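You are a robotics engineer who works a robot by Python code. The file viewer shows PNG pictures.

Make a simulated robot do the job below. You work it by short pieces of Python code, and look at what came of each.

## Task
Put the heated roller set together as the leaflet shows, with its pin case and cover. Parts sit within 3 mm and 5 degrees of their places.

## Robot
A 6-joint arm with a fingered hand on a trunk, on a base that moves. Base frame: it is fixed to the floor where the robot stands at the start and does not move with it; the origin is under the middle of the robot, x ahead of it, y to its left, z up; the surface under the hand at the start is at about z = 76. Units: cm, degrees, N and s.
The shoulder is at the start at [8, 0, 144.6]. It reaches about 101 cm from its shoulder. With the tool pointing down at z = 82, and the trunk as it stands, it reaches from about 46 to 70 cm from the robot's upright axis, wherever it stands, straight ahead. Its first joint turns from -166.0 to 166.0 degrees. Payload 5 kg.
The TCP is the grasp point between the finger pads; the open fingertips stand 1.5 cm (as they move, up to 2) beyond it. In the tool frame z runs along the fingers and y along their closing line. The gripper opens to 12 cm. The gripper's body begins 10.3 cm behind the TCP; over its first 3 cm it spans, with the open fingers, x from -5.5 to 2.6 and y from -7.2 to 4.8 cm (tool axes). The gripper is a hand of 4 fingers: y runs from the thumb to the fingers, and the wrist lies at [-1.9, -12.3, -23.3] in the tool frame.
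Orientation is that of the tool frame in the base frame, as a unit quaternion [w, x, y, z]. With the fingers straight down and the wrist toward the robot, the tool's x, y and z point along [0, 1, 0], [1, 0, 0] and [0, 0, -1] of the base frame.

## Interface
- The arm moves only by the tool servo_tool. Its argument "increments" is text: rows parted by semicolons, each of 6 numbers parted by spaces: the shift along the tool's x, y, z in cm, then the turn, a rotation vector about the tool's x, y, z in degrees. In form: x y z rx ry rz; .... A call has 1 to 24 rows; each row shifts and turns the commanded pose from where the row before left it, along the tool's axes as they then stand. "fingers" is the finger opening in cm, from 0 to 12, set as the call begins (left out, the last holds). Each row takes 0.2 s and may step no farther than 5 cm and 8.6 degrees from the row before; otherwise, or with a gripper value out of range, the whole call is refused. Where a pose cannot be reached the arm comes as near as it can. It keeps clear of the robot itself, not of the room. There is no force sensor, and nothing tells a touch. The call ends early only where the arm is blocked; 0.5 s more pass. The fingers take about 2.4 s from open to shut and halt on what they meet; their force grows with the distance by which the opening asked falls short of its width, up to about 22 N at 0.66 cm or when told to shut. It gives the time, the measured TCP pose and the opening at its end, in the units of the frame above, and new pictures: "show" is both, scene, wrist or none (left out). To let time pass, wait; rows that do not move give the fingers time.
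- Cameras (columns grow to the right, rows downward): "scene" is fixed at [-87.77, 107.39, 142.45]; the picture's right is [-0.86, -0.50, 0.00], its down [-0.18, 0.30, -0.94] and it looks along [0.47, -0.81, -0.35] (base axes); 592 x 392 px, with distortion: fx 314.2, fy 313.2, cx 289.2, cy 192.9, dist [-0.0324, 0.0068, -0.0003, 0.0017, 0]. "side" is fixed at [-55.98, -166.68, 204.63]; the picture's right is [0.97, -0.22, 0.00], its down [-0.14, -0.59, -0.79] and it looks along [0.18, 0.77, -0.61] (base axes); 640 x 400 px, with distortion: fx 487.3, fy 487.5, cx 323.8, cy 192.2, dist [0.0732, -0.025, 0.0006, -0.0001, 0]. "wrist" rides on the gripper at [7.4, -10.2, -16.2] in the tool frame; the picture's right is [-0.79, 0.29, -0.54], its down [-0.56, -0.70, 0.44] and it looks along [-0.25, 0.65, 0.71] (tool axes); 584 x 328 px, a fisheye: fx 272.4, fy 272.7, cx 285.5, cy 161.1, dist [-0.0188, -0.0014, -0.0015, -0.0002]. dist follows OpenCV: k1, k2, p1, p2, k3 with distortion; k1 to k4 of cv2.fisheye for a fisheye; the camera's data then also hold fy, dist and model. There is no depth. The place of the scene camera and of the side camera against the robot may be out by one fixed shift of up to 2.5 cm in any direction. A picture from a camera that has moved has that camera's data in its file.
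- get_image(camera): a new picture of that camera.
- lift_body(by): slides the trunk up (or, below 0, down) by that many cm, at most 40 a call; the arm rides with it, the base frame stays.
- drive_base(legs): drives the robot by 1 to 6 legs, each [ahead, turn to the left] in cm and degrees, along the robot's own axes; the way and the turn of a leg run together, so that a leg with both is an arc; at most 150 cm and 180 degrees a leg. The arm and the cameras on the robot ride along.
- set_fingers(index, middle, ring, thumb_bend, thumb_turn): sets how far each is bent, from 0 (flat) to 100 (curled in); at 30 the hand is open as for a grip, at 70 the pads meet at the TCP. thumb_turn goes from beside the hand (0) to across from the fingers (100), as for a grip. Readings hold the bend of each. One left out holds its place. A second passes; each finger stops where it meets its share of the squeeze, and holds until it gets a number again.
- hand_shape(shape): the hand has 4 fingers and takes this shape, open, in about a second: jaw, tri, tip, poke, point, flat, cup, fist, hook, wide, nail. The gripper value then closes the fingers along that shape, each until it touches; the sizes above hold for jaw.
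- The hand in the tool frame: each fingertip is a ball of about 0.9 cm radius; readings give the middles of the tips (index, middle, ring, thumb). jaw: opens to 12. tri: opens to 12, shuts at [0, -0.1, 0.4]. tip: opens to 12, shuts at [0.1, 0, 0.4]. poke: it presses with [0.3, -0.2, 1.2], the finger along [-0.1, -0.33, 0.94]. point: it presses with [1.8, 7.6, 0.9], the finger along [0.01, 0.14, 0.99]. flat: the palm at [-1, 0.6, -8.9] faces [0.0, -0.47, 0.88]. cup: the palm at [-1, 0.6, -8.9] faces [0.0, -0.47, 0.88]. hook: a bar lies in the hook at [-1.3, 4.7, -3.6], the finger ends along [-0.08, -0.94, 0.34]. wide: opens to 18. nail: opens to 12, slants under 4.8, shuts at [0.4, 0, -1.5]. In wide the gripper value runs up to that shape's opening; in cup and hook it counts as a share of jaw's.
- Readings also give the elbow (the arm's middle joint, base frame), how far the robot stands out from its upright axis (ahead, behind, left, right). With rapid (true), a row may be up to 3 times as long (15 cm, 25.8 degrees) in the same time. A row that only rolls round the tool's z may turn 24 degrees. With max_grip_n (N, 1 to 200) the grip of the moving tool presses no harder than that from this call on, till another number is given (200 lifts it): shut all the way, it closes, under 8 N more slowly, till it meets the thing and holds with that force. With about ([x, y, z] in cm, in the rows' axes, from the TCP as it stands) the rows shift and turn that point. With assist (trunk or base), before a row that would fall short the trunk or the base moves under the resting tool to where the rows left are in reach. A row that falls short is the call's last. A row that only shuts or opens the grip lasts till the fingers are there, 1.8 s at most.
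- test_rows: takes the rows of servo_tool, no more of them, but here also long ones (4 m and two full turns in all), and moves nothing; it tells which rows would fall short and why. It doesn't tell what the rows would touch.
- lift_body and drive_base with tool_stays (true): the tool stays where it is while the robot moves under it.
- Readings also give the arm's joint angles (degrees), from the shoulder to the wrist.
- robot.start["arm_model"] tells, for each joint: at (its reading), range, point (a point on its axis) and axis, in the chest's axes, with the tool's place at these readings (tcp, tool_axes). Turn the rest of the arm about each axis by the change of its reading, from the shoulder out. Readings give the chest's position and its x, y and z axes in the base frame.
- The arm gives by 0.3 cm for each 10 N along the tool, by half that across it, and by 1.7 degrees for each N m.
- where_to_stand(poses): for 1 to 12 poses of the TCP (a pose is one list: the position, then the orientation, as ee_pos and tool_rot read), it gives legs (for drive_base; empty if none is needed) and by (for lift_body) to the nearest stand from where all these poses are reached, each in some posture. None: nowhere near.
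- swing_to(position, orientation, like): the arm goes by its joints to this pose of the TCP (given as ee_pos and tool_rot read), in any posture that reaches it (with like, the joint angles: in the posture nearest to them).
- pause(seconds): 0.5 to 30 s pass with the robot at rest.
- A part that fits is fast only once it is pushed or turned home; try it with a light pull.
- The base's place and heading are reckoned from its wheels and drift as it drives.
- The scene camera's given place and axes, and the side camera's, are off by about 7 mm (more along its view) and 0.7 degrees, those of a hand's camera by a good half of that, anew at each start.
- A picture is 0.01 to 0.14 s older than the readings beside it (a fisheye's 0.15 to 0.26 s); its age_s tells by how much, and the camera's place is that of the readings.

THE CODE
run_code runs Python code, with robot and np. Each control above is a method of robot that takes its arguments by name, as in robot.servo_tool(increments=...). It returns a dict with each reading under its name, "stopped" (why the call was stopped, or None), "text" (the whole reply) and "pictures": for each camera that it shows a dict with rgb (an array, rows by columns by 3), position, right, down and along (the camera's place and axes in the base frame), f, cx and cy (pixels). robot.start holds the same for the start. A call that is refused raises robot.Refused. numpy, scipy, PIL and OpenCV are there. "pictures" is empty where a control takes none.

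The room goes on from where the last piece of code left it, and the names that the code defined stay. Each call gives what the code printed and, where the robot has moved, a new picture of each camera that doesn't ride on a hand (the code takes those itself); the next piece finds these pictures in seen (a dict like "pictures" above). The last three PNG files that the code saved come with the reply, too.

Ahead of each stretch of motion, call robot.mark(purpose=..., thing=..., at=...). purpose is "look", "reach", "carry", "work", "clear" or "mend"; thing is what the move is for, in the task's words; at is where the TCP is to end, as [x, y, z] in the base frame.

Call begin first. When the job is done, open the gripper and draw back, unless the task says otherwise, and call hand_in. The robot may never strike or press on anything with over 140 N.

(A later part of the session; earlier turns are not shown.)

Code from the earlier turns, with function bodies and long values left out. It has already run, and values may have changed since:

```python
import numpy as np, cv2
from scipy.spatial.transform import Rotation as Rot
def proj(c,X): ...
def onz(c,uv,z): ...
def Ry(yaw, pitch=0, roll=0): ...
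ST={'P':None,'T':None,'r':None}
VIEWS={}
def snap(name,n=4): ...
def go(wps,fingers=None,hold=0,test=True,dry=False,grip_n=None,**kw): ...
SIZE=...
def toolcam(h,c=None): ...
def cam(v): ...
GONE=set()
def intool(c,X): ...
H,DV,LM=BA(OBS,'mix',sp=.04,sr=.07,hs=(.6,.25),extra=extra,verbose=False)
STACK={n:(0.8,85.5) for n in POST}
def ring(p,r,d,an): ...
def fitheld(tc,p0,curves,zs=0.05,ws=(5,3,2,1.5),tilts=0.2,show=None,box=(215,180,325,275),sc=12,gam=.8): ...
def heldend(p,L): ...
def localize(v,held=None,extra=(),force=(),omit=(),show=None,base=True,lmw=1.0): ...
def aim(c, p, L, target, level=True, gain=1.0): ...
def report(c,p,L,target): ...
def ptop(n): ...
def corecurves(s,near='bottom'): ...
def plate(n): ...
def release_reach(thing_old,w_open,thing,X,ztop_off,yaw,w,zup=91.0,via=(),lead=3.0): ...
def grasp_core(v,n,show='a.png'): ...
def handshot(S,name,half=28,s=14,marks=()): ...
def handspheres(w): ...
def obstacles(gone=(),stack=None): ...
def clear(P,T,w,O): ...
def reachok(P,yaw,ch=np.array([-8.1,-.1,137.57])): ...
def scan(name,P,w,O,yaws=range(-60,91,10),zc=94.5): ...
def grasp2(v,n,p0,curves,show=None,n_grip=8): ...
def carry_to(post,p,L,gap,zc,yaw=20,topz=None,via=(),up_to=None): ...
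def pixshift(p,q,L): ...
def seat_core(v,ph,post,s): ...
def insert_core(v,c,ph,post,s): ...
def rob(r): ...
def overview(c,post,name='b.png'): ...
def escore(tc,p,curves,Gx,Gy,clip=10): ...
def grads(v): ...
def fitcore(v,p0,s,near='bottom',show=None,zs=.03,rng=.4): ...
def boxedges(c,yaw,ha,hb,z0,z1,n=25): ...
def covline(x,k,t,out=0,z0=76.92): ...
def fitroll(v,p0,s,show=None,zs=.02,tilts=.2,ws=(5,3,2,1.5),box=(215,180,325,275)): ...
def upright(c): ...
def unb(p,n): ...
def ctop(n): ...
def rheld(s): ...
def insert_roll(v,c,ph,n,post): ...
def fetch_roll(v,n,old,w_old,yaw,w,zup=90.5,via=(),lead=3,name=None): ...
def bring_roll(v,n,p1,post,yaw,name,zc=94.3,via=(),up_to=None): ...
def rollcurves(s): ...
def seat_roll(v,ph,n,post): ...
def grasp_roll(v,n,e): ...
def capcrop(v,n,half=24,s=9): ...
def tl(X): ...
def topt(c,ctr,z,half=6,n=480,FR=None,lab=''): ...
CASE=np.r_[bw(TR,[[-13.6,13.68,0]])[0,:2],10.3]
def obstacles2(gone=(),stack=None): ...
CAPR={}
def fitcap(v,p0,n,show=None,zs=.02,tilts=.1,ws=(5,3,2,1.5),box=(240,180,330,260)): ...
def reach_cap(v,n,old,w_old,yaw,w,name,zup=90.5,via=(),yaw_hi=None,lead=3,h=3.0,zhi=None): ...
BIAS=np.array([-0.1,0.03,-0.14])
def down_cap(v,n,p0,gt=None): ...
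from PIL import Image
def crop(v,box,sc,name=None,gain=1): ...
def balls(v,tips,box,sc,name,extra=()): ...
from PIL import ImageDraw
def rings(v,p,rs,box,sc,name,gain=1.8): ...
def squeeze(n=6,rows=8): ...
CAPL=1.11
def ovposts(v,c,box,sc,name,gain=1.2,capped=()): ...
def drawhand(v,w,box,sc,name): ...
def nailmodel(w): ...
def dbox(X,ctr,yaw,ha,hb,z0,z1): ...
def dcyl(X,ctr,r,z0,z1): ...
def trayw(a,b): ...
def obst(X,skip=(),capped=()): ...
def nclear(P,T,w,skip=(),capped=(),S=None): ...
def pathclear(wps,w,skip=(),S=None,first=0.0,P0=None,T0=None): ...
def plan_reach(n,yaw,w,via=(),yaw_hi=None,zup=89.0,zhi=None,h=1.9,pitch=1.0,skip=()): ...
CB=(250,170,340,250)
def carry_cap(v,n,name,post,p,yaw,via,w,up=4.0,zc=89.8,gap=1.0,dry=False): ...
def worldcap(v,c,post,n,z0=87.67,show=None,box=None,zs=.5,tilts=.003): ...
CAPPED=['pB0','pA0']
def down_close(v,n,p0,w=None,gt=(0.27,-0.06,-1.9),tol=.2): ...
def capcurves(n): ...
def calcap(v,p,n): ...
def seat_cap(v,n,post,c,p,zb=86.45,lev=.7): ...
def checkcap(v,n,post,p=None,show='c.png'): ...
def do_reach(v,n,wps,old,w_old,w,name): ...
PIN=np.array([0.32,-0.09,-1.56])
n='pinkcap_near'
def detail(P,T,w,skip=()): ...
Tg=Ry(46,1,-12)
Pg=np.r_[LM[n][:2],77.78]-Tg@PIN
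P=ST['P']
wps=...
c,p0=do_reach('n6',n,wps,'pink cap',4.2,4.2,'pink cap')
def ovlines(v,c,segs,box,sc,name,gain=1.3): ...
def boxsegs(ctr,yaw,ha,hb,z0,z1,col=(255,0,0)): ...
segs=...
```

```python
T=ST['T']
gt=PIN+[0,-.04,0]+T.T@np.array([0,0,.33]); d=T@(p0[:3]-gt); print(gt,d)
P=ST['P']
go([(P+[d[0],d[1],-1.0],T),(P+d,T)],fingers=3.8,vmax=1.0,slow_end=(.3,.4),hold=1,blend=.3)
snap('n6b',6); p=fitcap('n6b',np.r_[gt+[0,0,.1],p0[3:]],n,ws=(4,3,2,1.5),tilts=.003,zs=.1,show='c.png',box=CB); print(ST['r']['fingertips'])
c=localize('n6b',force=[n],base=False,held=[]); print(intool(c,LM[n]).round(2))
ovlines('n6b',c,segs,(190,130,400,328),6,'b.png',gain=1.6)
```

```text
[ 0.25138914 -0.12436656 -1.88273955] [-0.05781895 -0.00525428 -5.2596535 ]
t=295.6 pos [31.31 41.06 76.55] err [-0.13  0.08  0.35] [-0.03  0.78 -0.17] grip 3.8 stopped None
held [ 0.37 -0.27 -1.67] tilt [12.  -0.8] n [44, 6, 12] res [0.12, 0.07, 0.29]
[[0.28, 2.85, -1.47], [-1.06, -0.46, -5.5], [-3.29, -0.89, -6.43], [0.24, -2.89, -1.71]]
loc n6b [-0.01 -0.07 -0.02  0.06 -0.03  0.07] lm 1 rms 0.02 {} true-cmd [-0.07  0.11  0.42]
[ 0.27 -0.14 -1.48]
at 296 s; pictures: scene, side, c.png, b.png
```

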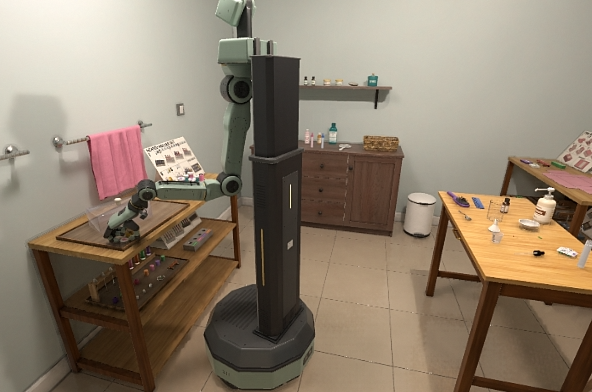

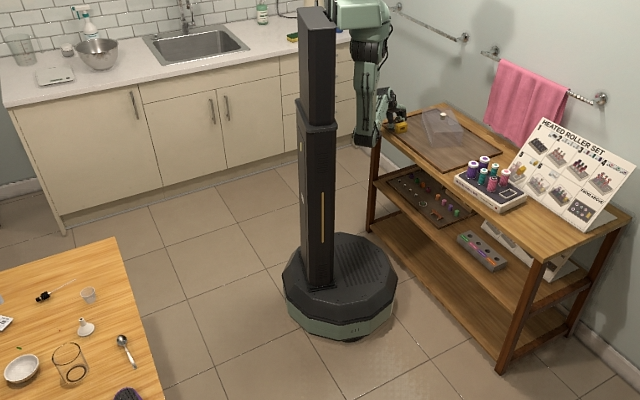

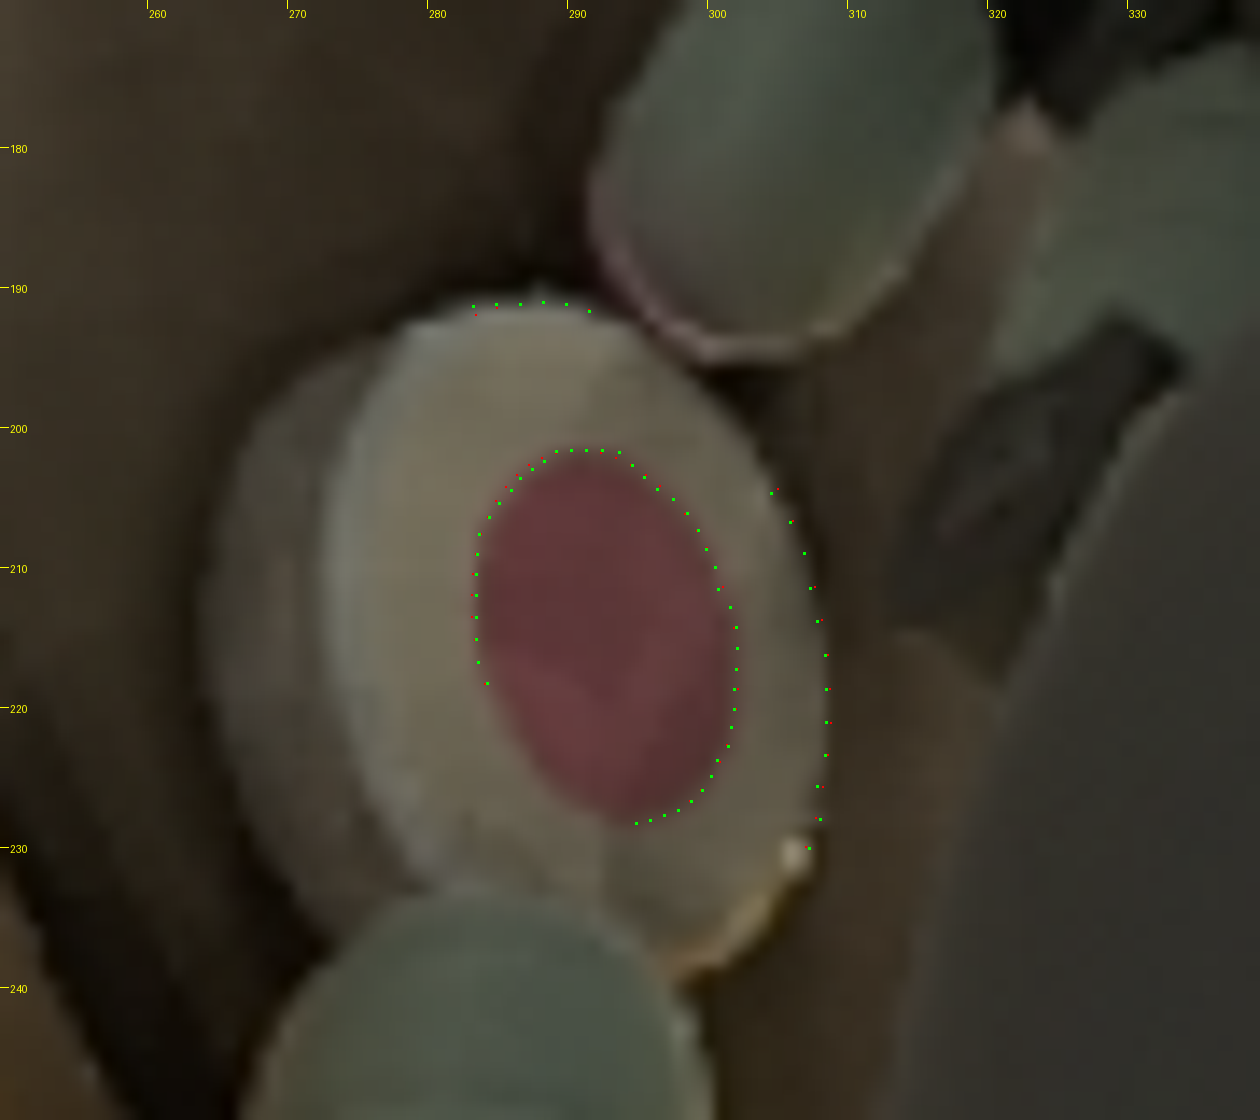

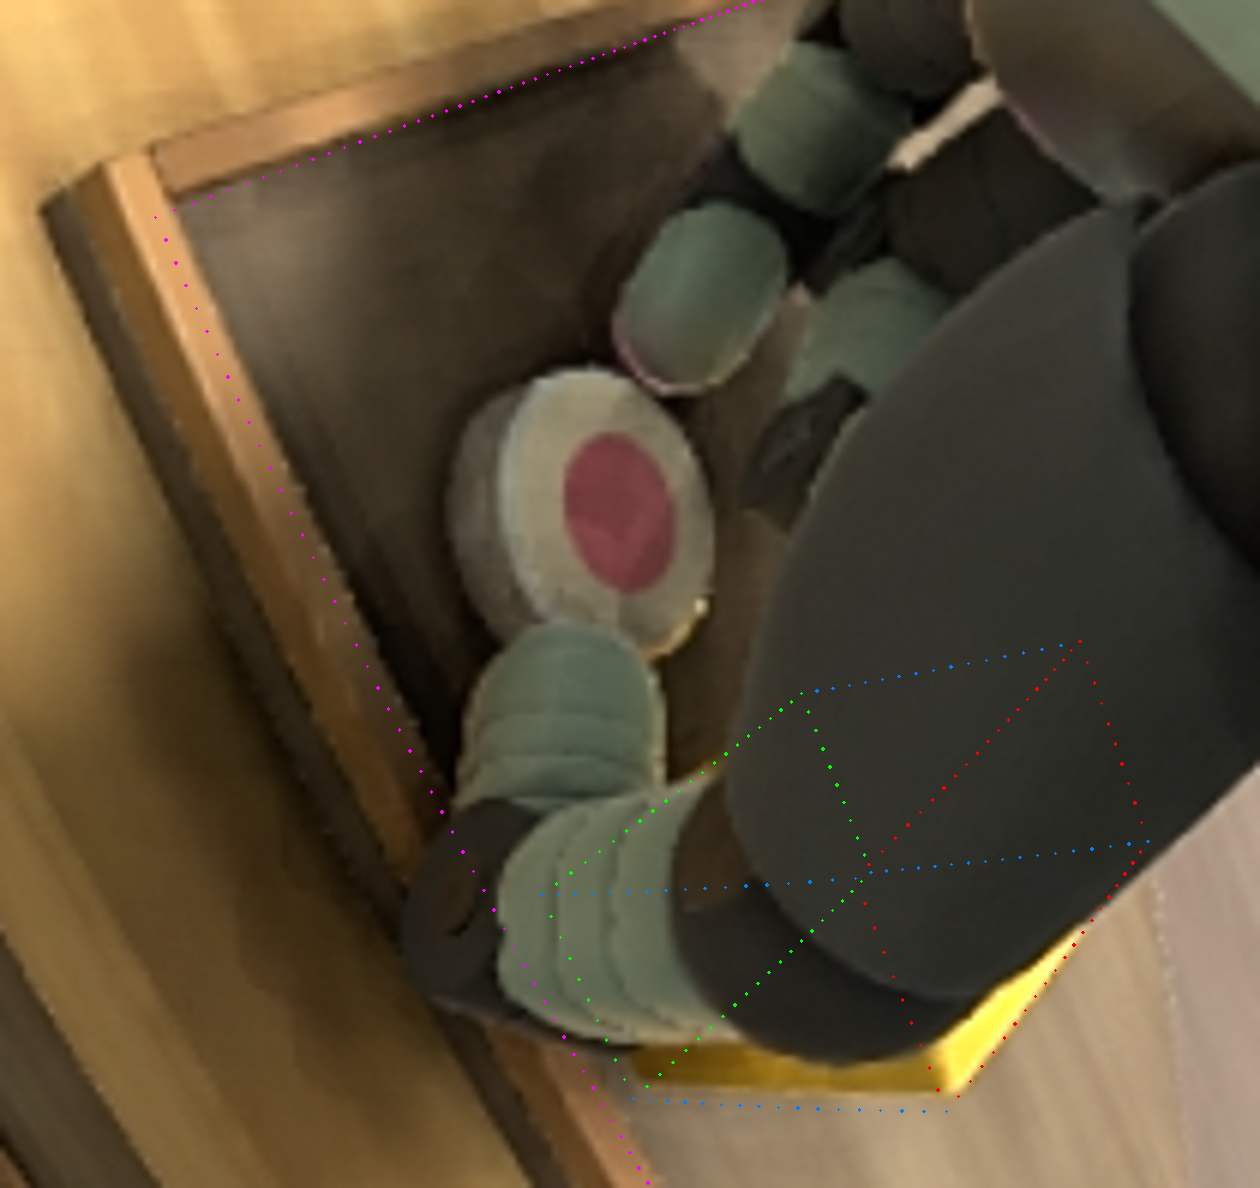

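```python
for a,b in [('n6a','n6b'),('n2a','n2b'),('m2a','m2c'),('n5a','n5b'),('n3a','n3b')]:
    o=[]
    for v in (a,b):
        V=VIEWS[v]; o.append((np.degrees(Rot.from_matrix(V['Tc'].T@V['Tm']).as_rotvec()),V['Tc'].T@(V['Pm']-V['Pc'])))
    print(a,b,'rot',(o[1][0]-o[0][0]).round(2),'pos',(o[1][1]-o[0][1]).round(2))
print(VIEWS['n6a']['read']['text'] if 'text' in VIEWS['n6a']['read'] else VIEWS['n6a']['read']); print(ST['r']['text'])
pf=fitcap('n6b',p,n,ws=(2,1.5),tilts=.003,zs=1)
pf0=fitcap('n6a',p0,n,ws=(2,1.5),tilts=.003,zs=1)
print(detail(c['Pt'],c['Tt'],3.8,skip=[n]))
# rim height from two views
ca,cb=cam('n6a'),cam('n6b')
for nm,ua,ub in [('inner corner',(170+88/6-.5,150+207/6-.5),(190+176/6-.5,130+201/6-.5)),('outer corner',(170+33/6-.5,150+178/6-.5),(190+104/6-.5,130+163/6-.5))]:
    for z in (77.3,77.5,77.7,77.9):
        print(nm,z,tl(np.array(onz(ca,ua,z)).reshape(-1)).round(2),tl(np.array(onz(cb,ub,z)).reshape(-1)).round(2))
```

```text
n6a n6b rot [ 0.23  0.29 -0.06] pos [ 0.01  0.04 -0.43]
n2a n2b rot [-0.08  0.21  0.11] pos [ 0.02  0.06 -0.18]
m2a m2c rot [-0.02  0.33 -0.41] pos [ 0.02 -0.05 -0.51]
n5a n5b rot [-0.09  0.07  0.  ] pos [-0.02  0.07 -0.18]
n3a n3b rot [-0.15 -0.17 -0.  ] pos [-0.05 -0.07 -0.2 ]
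{'stopped': None, 'time_s': 293.9, 'ee_pos': [31.42, 40.97, 81.39], 'tool_rot': [0.097, 0.373, 0.922, -0.033], 'gripper_width': 4.21, 'shape': 'nail', 'bend': [66.0, 93.0, 95.0, 47.0, 100.0], 'fingertips': [[0.4, 3.06, -1.46], [-1.09, -0.47, -5.62], [-3.29, -0.85, -6.62], [0.32, -3.16, -1.73]], 'joint angles': [-58.5, 3.5, 0.0, 105.3, -17.6, -73.6, 8.1], 'elbow': [3.08, 5.25, 97.41], "joints allow a turn about the tool's z of": [90.0, -120.0], 'trunk travel left (down, up)': [-65.5, 18.5], 'robot x, y, heading': [-8.07, -0.16, 0.0], 'stands out': [45.3, 29.6, 48.2, 33.8], 'chest position': [-8.21, 0.03, 137.57], 'chest axes': [[1.0, 0.0002, 0.0], [-0.0002, 1.0, 0.0], [0.0, 0.0, 1.0]]}
time_s: 295.6
ee_pos: [31.31, 41.06, 76.55]
tool_rot: [0.094, 0.373, 0.923, -0.034]
gripper_width: 3.8
shape: nail
bend: [69.0, 93.0, 95.0, 48.0, 100.0]
fingertips: [[0.28, 2.85, -1.47], [-1.06, -0.46, -5.5], [-3.29, -0.89, -6.43], [0.24, -2.89, -1.71]]
joint angles: [-58.5, 2.8, 0.0, 97.8, -18.3, -66.2, 10.7]
elbow: [2.85, 4.92, 97.13]
joints allow a turn about the tool's z of: [150.0, -170.0]
trunk travel left (down, up): [-65.5, 18.5]
robot x, y, heading: [-8.07, -0.16, 0.0]
stands out: [45.2, 29.6, 48.1, 33.8]
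chest position: [-8.26, -0.1, 137.72]
chest axes: [[1.0, 0.0002, 0.0004], [-0.0002, 1.0, 0.0004], [-0.0004, -0.0004, 1.0]]
held [ 0.33 -0.21 -1.59] tilt [12.  -0.8] n [44, 6, 12] res [0.13, 0.14, 0.29]
held [ 1.37 -0.24  3.28] tilt [11.9 -0.8] n [44, 6, 12] res [0.08, 0.57, 0.22]
{'case': (0.62, 0), 'rim_n2': (0.14, 0)}
inner corner 77.3 [-17.1   24.14] [-16.98  24.21]
inner corner 77.5 [-17.21  24.12] [-17.13  24.18]
inner corner 77.7 [-17.32  24.1 ] [-17.28  24.16]
inner corner 77.9 [-17.43  24.08] [-17.43  24.14]
outer corner 77.3 [-17.68  24.73] [-17.64  24.83]
outer corner 77.5 [-17.78  24.7 ] [-17.78  24.8 ]
outer corner 77.7 [-17.89  24.68] [-17.92  24.77]
outer corner 77.9 [-17.99  24.66] [-18.06  24.73]
at 296 s; pictures: none, as the robot has not moved
```

```python
robot.mark(purpose='reach',thing='pink cap',at=[31.8,41.5,76.3])
yv=ST['T'][:,1].copy(); yv[2]=0
go([(ST['P']+.75*yv+[0,0,.06],ST['T'])],vmax=.3,hold=1)
snap('n6c',8); p=fitcap('n6c',np.r_[.27,-.4,-1.78,p[3:]],n,ws=(4,3,2,1.5),tilts=.003,zs=.3,show='c.png',box=CB); print(ST['r']['fingertips'])
```

```text
t=296.9 pos [31.78 41.54 76.34] err [-0.17  0.02  0.08] [ 0.03  0.63 -0.05] grip 3.8 stopped None
held [ 0.29 -0.38 -1.61] tilt [12.  -0.8] n [44, 6, 12] res [0.1, 0.77, 0.22]
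[[0.28, 2.85, -1.47], [-1.06, -0.46, -5.5], [-3.29, -0.89, -6.43], [0.28, -2.96, -1.59]]
at 297 s; pictures: scene, side, c.png
```

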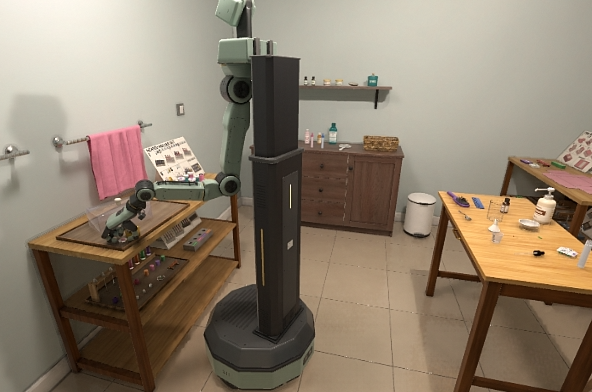

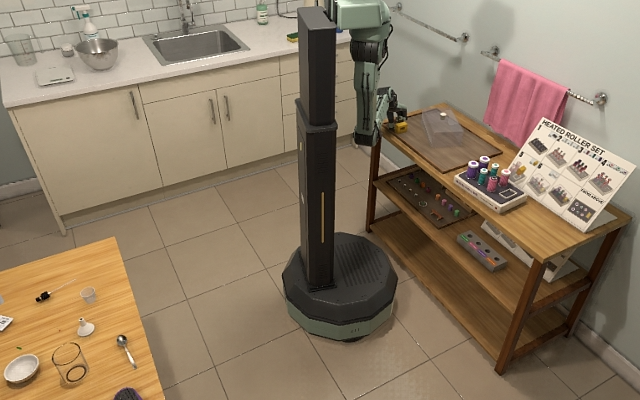

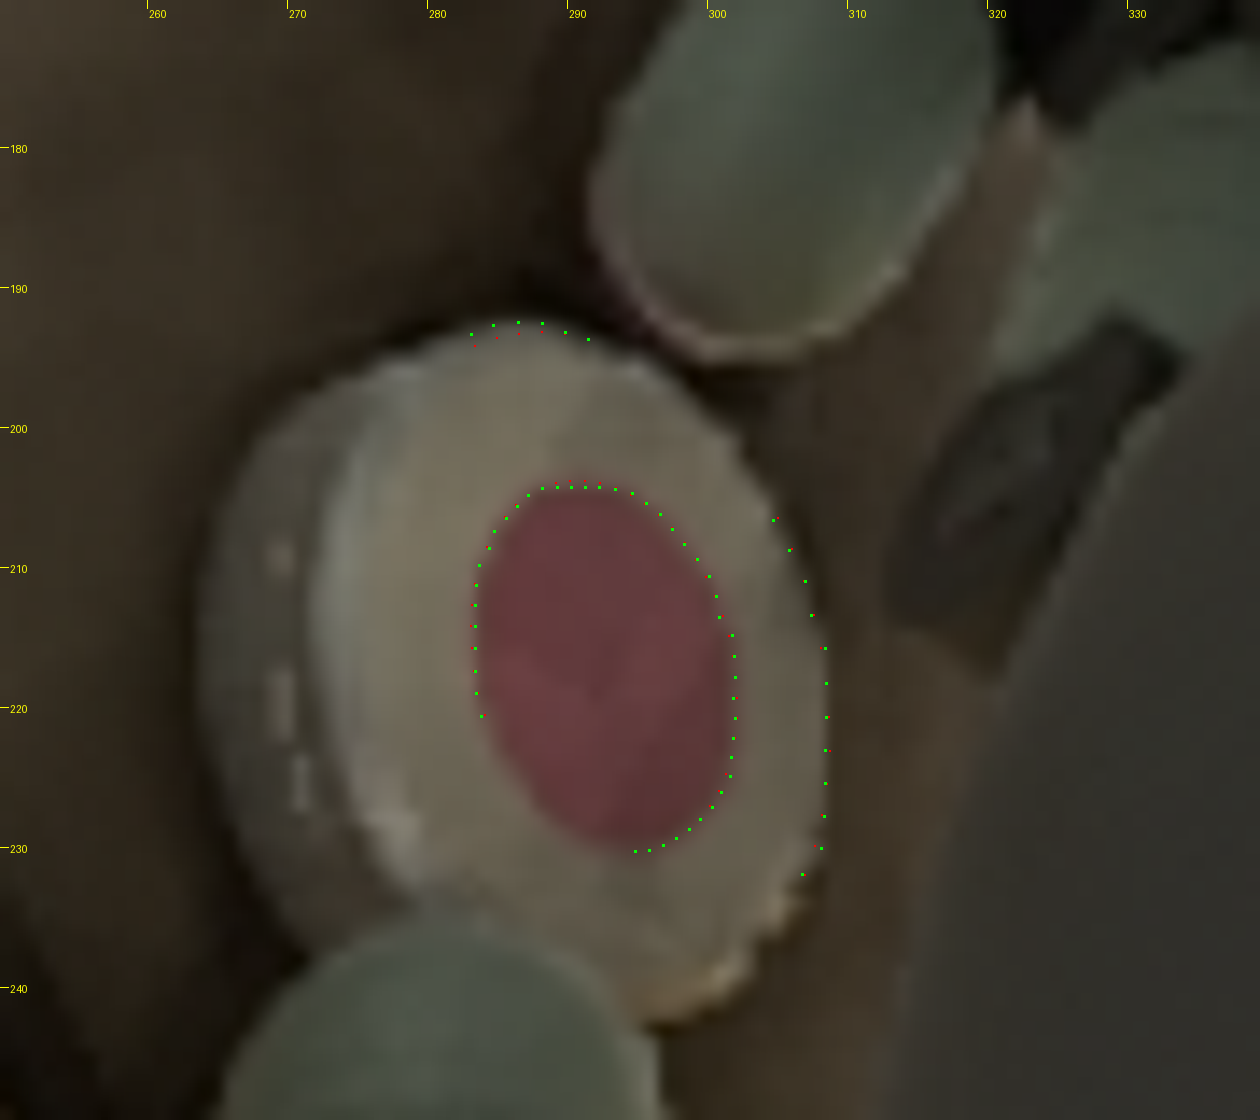

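```python
squeeze(5,8); snap('n6d',8)
p1=fitcap('n6d',np.r_[.35,-.4,-1.75,p[3:]],n,ws=(4,3,2,1.5),tilts=.05,zs=.1)
tg=ctop('pA2'); robot.mark(purpose='carry',thing='pink cap',at=[float(tg[0]),float(tg[1]),85.9])
go([(ST['P']+[0,0,6.0],ST['T'])],vmax=1.5,slow_start=(.8,.8,1.2))
print(ST['r']['fingertips'])
snap('n6e',8); p1=fitcap('n6e',p1,n,ws=(4,3,2,1.5),tilts=.1,zs=.15,show='c.png',box=CB)
```

```text
t=298.8 pos [31.74 41.55 76.3 ] err [0. 0. 0.] [0. 0. 0.] grip 2.93 stopped None
  tips [[0.35, 2.4, -1.52], [-1.1, -0.41, -6.67], [-3.3, -0.7, -7.47], [0.35, -2.6, -1.61]] [71.0, 99.0, 100.0, 48.0, 100.0]
held [ 0.32 -0.22 -1.73] tilt [12.8 -1.1] n [44, 6, 12] res [0.15, 0.78, 0.16]
t=300.2 pos [31.73 41.58 82.19] err [-0.22  0.06 -0.07] [ 0.2   0.43 -0.17] grip 2.93 stopped None
[[0.32, 2.42, -1.55], [-1.15, -0.35, -6.34], [-3.28, -0.61, -7.31], [0.35, -2.6, -1.61]]
held [ 0.35 -0.22 -1.64] tilt [12.3 -0.6] n [44, 6, 2] res [0.12, 0.39, 1.06]
at 300 s; pictures: scene, side, c.png
```

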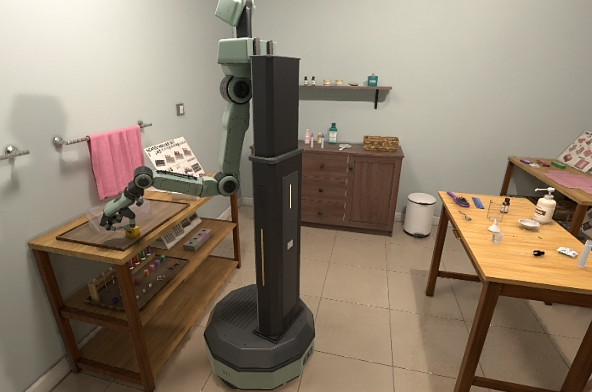

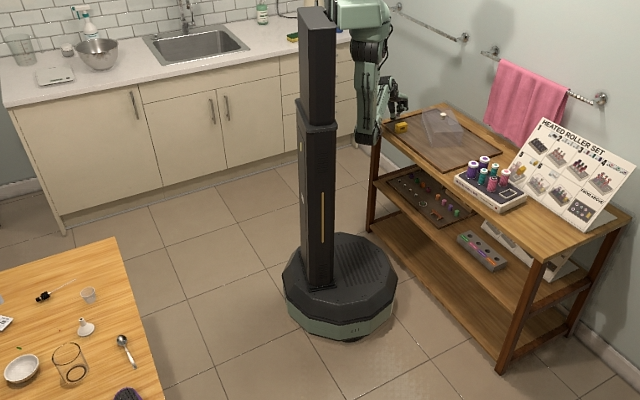

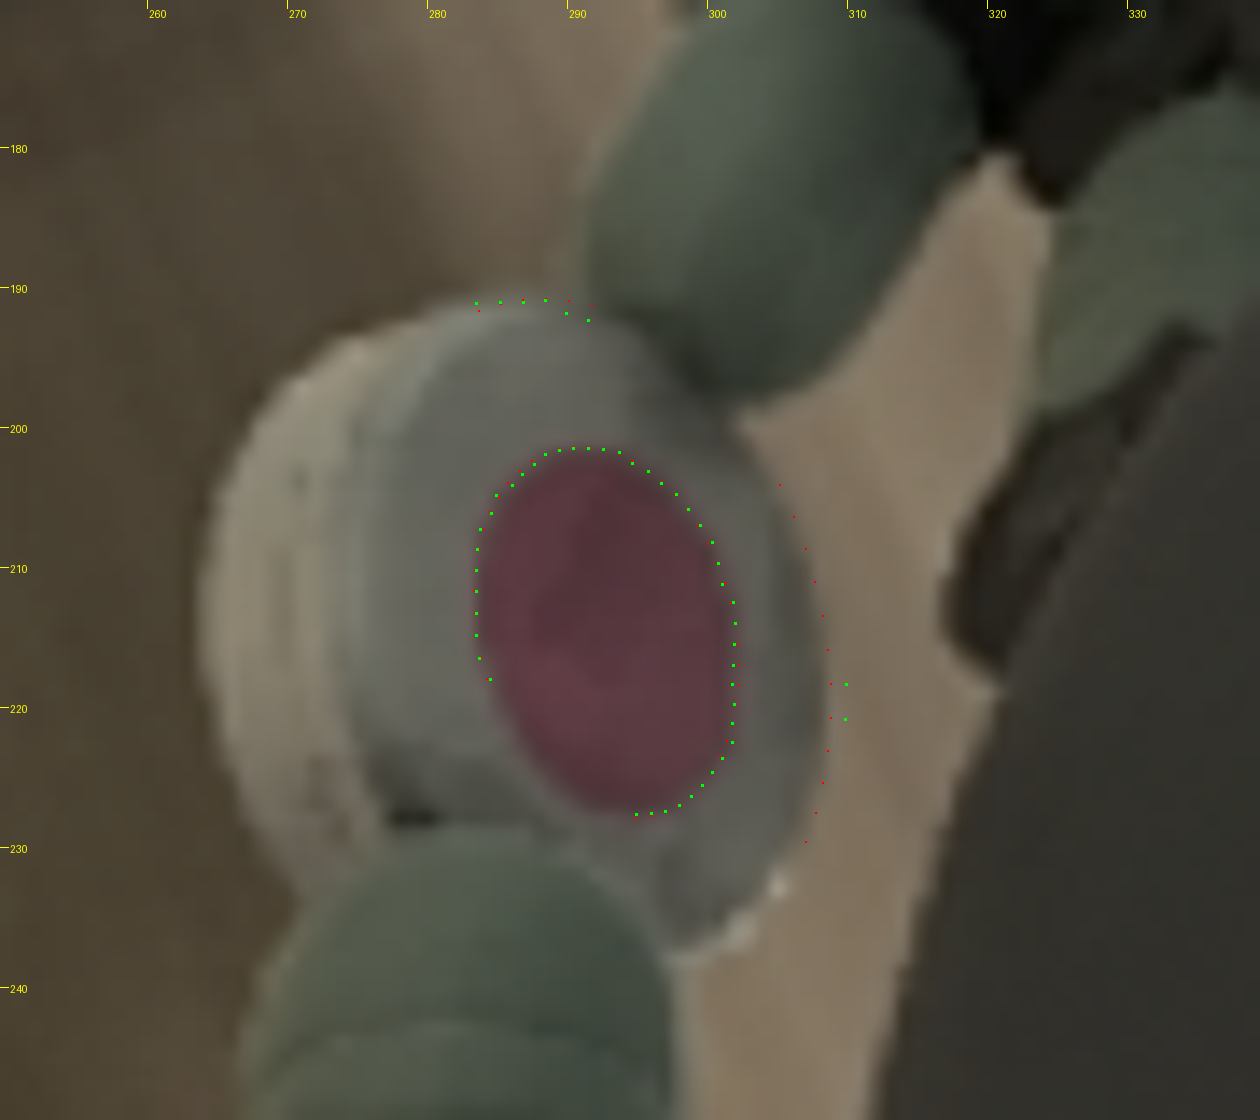

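```python
r=robot.pause(seconds=1.0); print(r['time_s'],r['fingertips'])
snap('n6f',8)
for v in ['n6d','n6e','n6f']:
    q=fitcap(v,np.r_[.35,-.22,-1.7,p1[3:]],n,ws=(3,2,1.5),tilts=.001,zs=.005); print(v,proj(toolcam(H,VIEWS[v]),q[None,:3]).round(2))
W=Image.new('RGB',(1260,630))
for i,v in enumerate(['n6d','n6f']): W.paste(crop(v,(255,175,325,245),9,gain=1.8),(i*630,0))
W.save('a.png')
```

```text
301.2 [[0.32, 2.42, -1.55], [-1.15, -0.35, -6.34], [-3.28, -0.61, -7.31], [0.35, -2.6, -1.61]]
held [ 0.31 -0.2  -1.7 ] tilt [12.3 -0.6] n [44, 6, 12] res [0.13, 0.79, 0.3]
n6d [[294.29 214.49]]
held [ 0.38 -0.26 -1.7 ] tilt [12.3 -0.6] n [44, 6, 2] res [0.12, 0.38, 1.02]
n6e [[293.17 214.64]]
held [ 0.38 -0.26 -1.7 ] tilt [12.3 -0.6] n [44, 6, 3] res [0.13, 0.45, 1.03]
n6f [[293.17 214.65]]
at 301 s; pictures: scene, side, a.png
```

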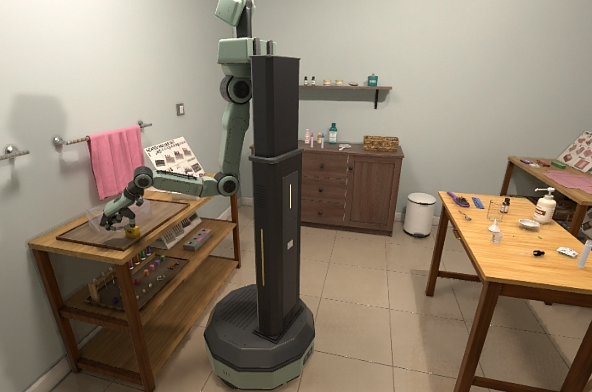

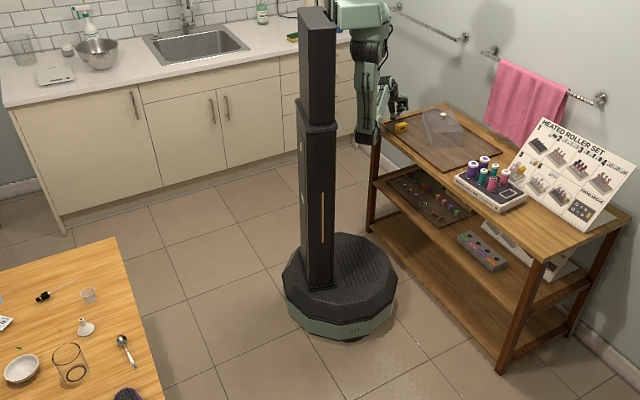

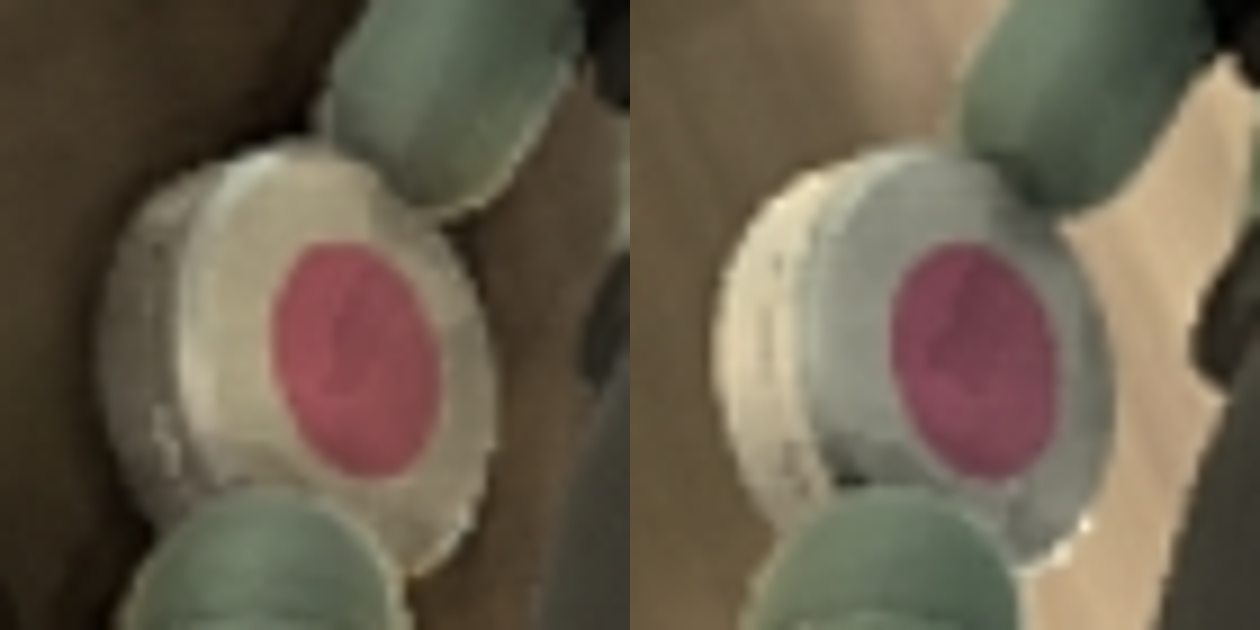

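```python
p1=np.r_[.36,-.24,-1.67,p1[3:]]
tg=ctop('pA2'); T=Ry(-22,.7,-12.3); Pt=tg+[0,0,1.0]-T@heldend(p1,CAPL)-np.array([-.25,0,-.15]); P=ST['P']
wps=[(np.r_[P[:2]+[.5,-1.5],87.5],Ry(42,1,-12)),(np.array([41,12,90.0]),Ry(12,1,-12)),(np.r_[Pt[:2],90.4],T),(Pt,T)]
pathclear(wps,3.0,skip=[n]); GONE.add(n)
go(wps,hold=3,blend=3,slow_start=(.8,1.5))
snap('m6a',8)
pa=fitcap('m6a',p1,n,ws=(5,3,2,1.5),tilts=.05,zs=.08,show='c.png',box=CB); print(ST['r']['fingertips'])
c=localize('m6a',held=[(2.3,-1.8),(2.3,-.6)]); report(c,pa,CAPL,tg)
ovposts('m6a',c,(190,130,400,320),6,'a.png',gain=1.3,capped=CAPPED)
```

```text
clear [(2.36, 'case'), (4.41, 'cover'), (3.2, 'pA0'), (1.47, 'pA2')]
t=306.1 pos [ 49.25 -24.01  87.82] err [-0.3  -0.05 -0.04] [0.09 0.29 0.17] grip 2.8 stopped None
held [ 0.45 -0.34 -1.59] tilt [10.   4.3] n [44, 6, 5] res [0.18, 1.05, 0.43]
[[0.44, 2.32, -1.43], [-1.15, -0.35, -6.34], [-3.28, -0.61, -7.31], [0.27, -2.48, -1.61]]
loc m6a [-0.04  0.03 -0.06 -0.06 -0.03  0.07] lm 0 rms 0.0 {'pl': (24, 0.03), 'pn': (32, 0.02), 'pf': (5, -0.04), 'wf': (12, -0.0)} true-cmd [-0.37 -0.07 -0.05]
end [ 49.21 -23.26  88.16] off [-0.12 -0.05  1.01] lean [ 3.3 -4. ]
at 306 s; pictures: scene, side, c.png, a.png
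```

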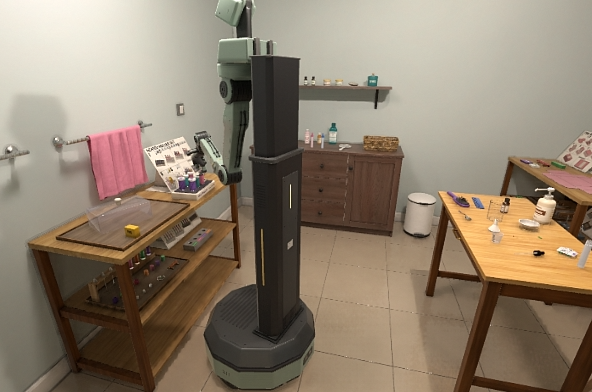

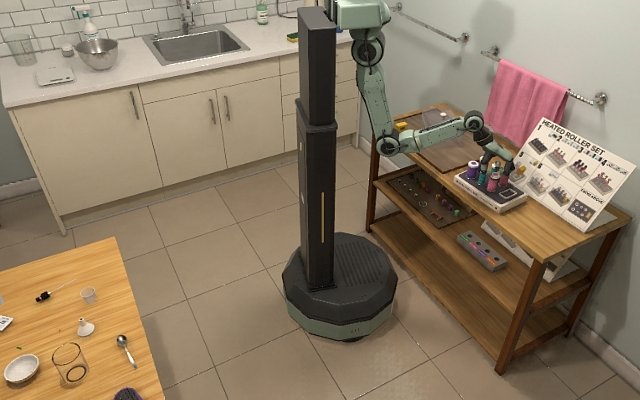

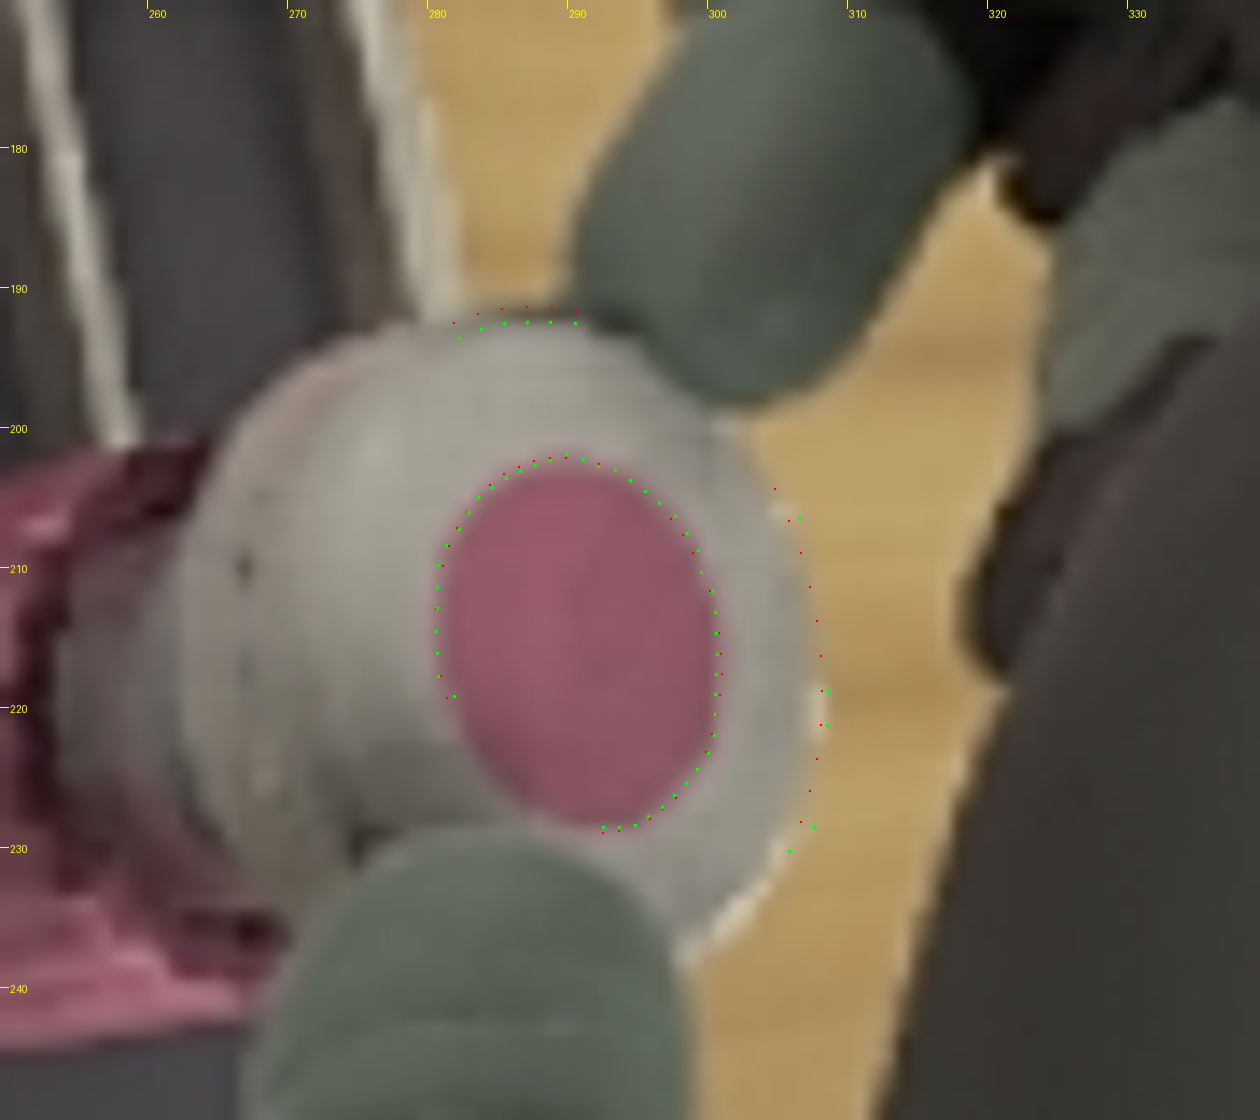

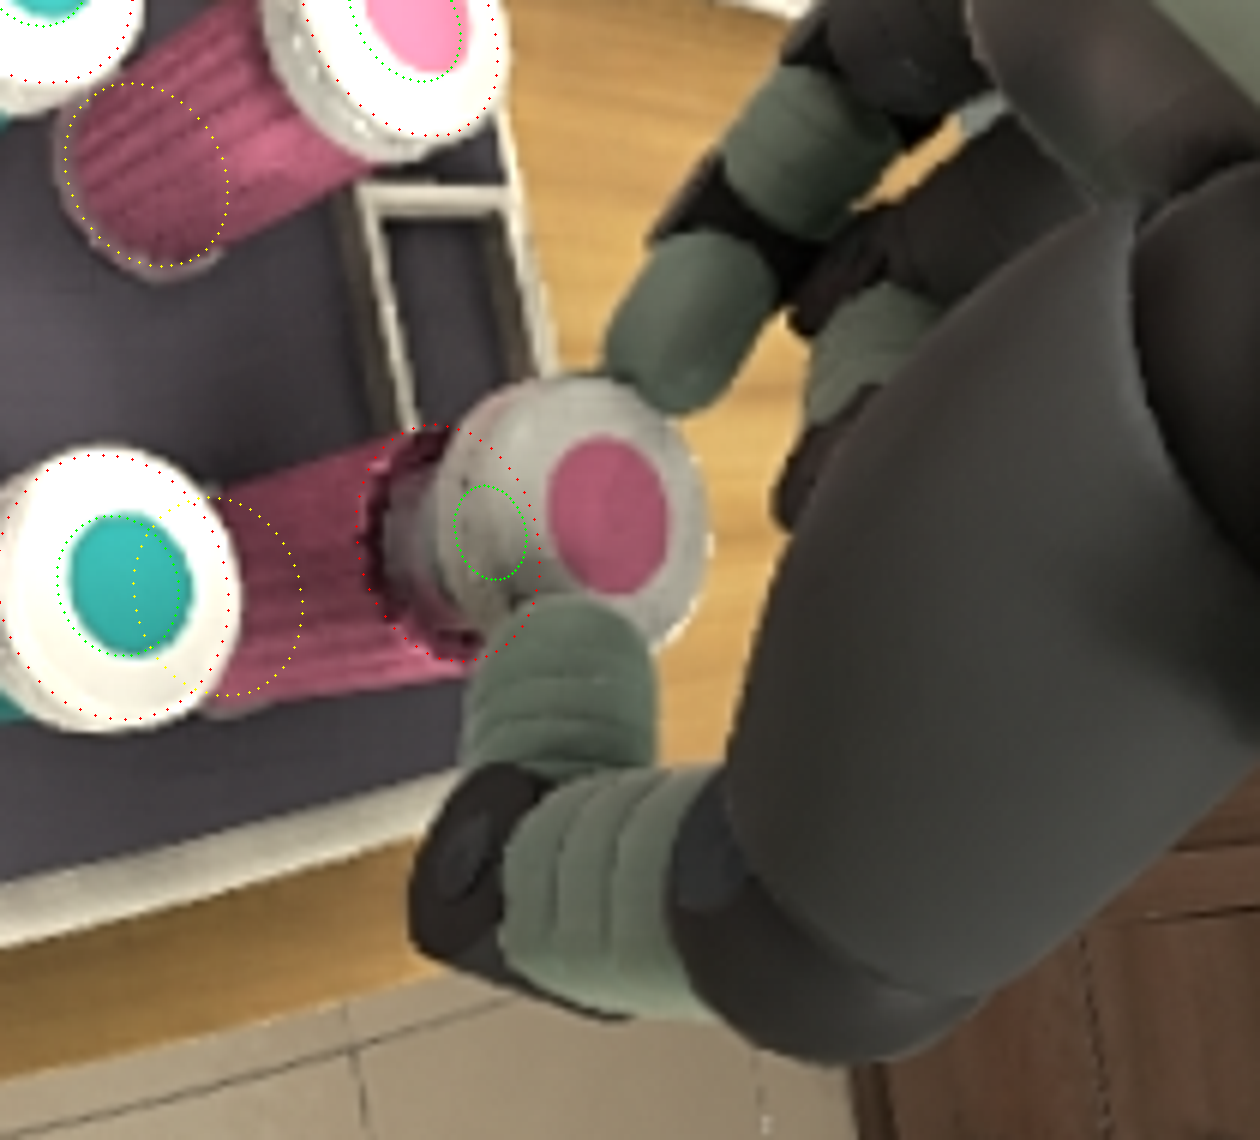

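```python
def capcurves2(n,rb):
    s=SIZE[n]; rd,ro=CAPR[n]
    return [dict(t='ring',r=rd,d=0,an=(0,352),sign=[(1,0,0),(0,1,0),(0,1,0)][s],n=60),
            dict(t='ring',r=rb,d=1.11,an=(-50,35),sign=-1,n=14,w=.7),
            dict(t='ring',r=ro,d=0.05,an=(125,215),sign=(0,0,-1),n=14,w=.7)]
for v,q0 in [('n6d',np.r_[.32,-.22,-1.73,.22,-.02]),('n6f',p1),('m6a',pa)]:
    for rb in (1.76,):
        q=fitheld(toolcam(H,VIEWS[v]),q0,capcurves2(n,rb),ws=(3,2,1.5),zs=.3,tilts=.3,show='c.png',box=CB,sc=14)
        report(c,q,CAPL,tg)
```

```text
held [ 0.25 -0.13 -1.61] tilt [12.6 -0.6] n [60, 14, 14] res [0.14, 0.26, 0.22]
end [ 49.27 -23.44  88.21] off [-0.06 -0.22  1.06] lean [-0.3  0.1]
held [ 0.32 -0.18 -1.58] tilt [12.1 -0.4] n [60, 14, 7] res [0.1, 0.25, 0.76]
end [ 49.25 -23.37  88.17] off [-0.08 -0.16  1.02] lean [-0.2 -0.5]
held [ 0.37 -0.22 -1.42] tilt [9.1 4.9] n [60, 14, 14] res [0.13, 0.32, 0.31]
end [ 49.28 -23.44  88.01] off [-0.04 -0.22  0.86] lean [ 3.5 -5. ]
at 306 s; pictures: c.png
```

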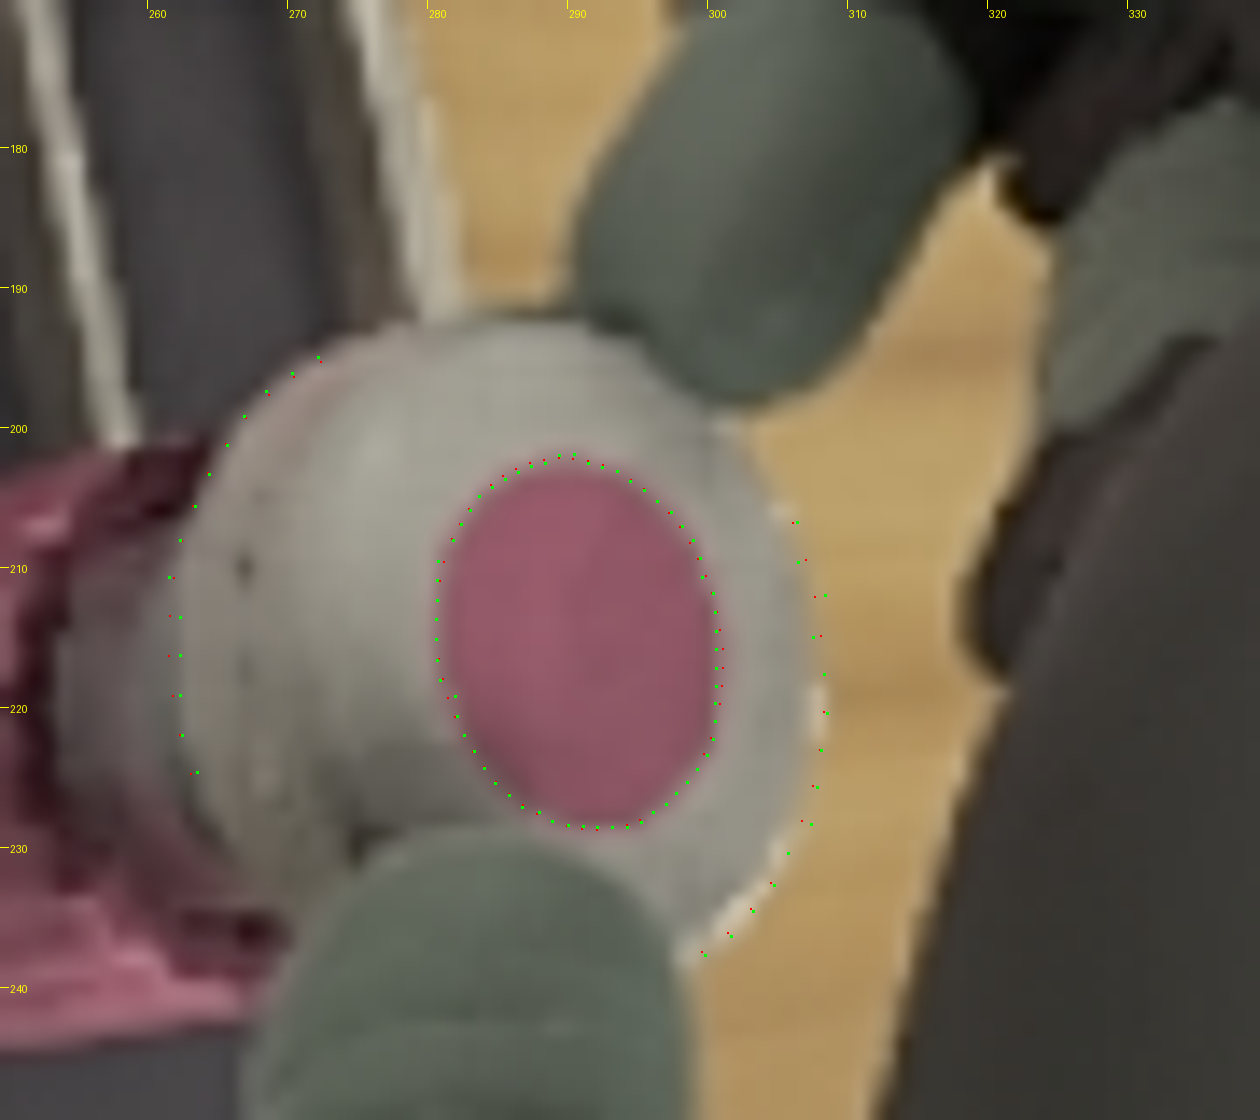

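```python
pa=q.copy(); d=pa[:3]-toolcam(H,VIEWS['m6a'])['position']; pa[:3]+=d/d[2]*(-0.1); print(pa); report(c,pa,CAPL,tg)
c,pb=seat_cap('m6b',n,'pA2',c,pa,lev=.9,zb=86.4)
```

```text
[ 0.41388703 -0.28577504 -1.51608009  0.15860431  0.0849669 ]
end [ 49.25 -23.35  88.1 ] off [-0.08 -0.13  0.95] lean [ 3.5 -5. ]
t=307.8 pos [ 49.24 -23.64  86.27] err [-0.39  0.17  0.16] [ 0.    0.27 -0.26] grip 2.91 stopped None
held [ 0.37 -0.22 -1.58] tilt [10.6  3.8] n [44, 6, 4] res [0.1, 0.81, 0.77]
[[0.42, 2.36, -1.39], [-1.03, -0.43, -6.52], [-3.25, -0.61, -7.22], [0.33, -2.45, -1.69]]
loc m6b [ 0.    0.01 -0.06 -0.05 -0.04  0.02] lm 0 rms 0.0 {'pl': (24, 0.14), 'pn': (28, 0.06), 'pf': (6, -0.07), 'wl': (29, -0.16), 'wf': (13, -0.02)} true-cmd [-0.46  0.08  0.22]
end [ 49.3  -23.09  86.73] off [-0.03  0.12 -0.42] lean [-0.1  1.2]
dot [ 49.3  -23.12  87.84] on axis [ 49.34 -23.21  87.73] [ 49.33 -23.21  87.15]
at 308 s; pictures: scene, side, c.png
```

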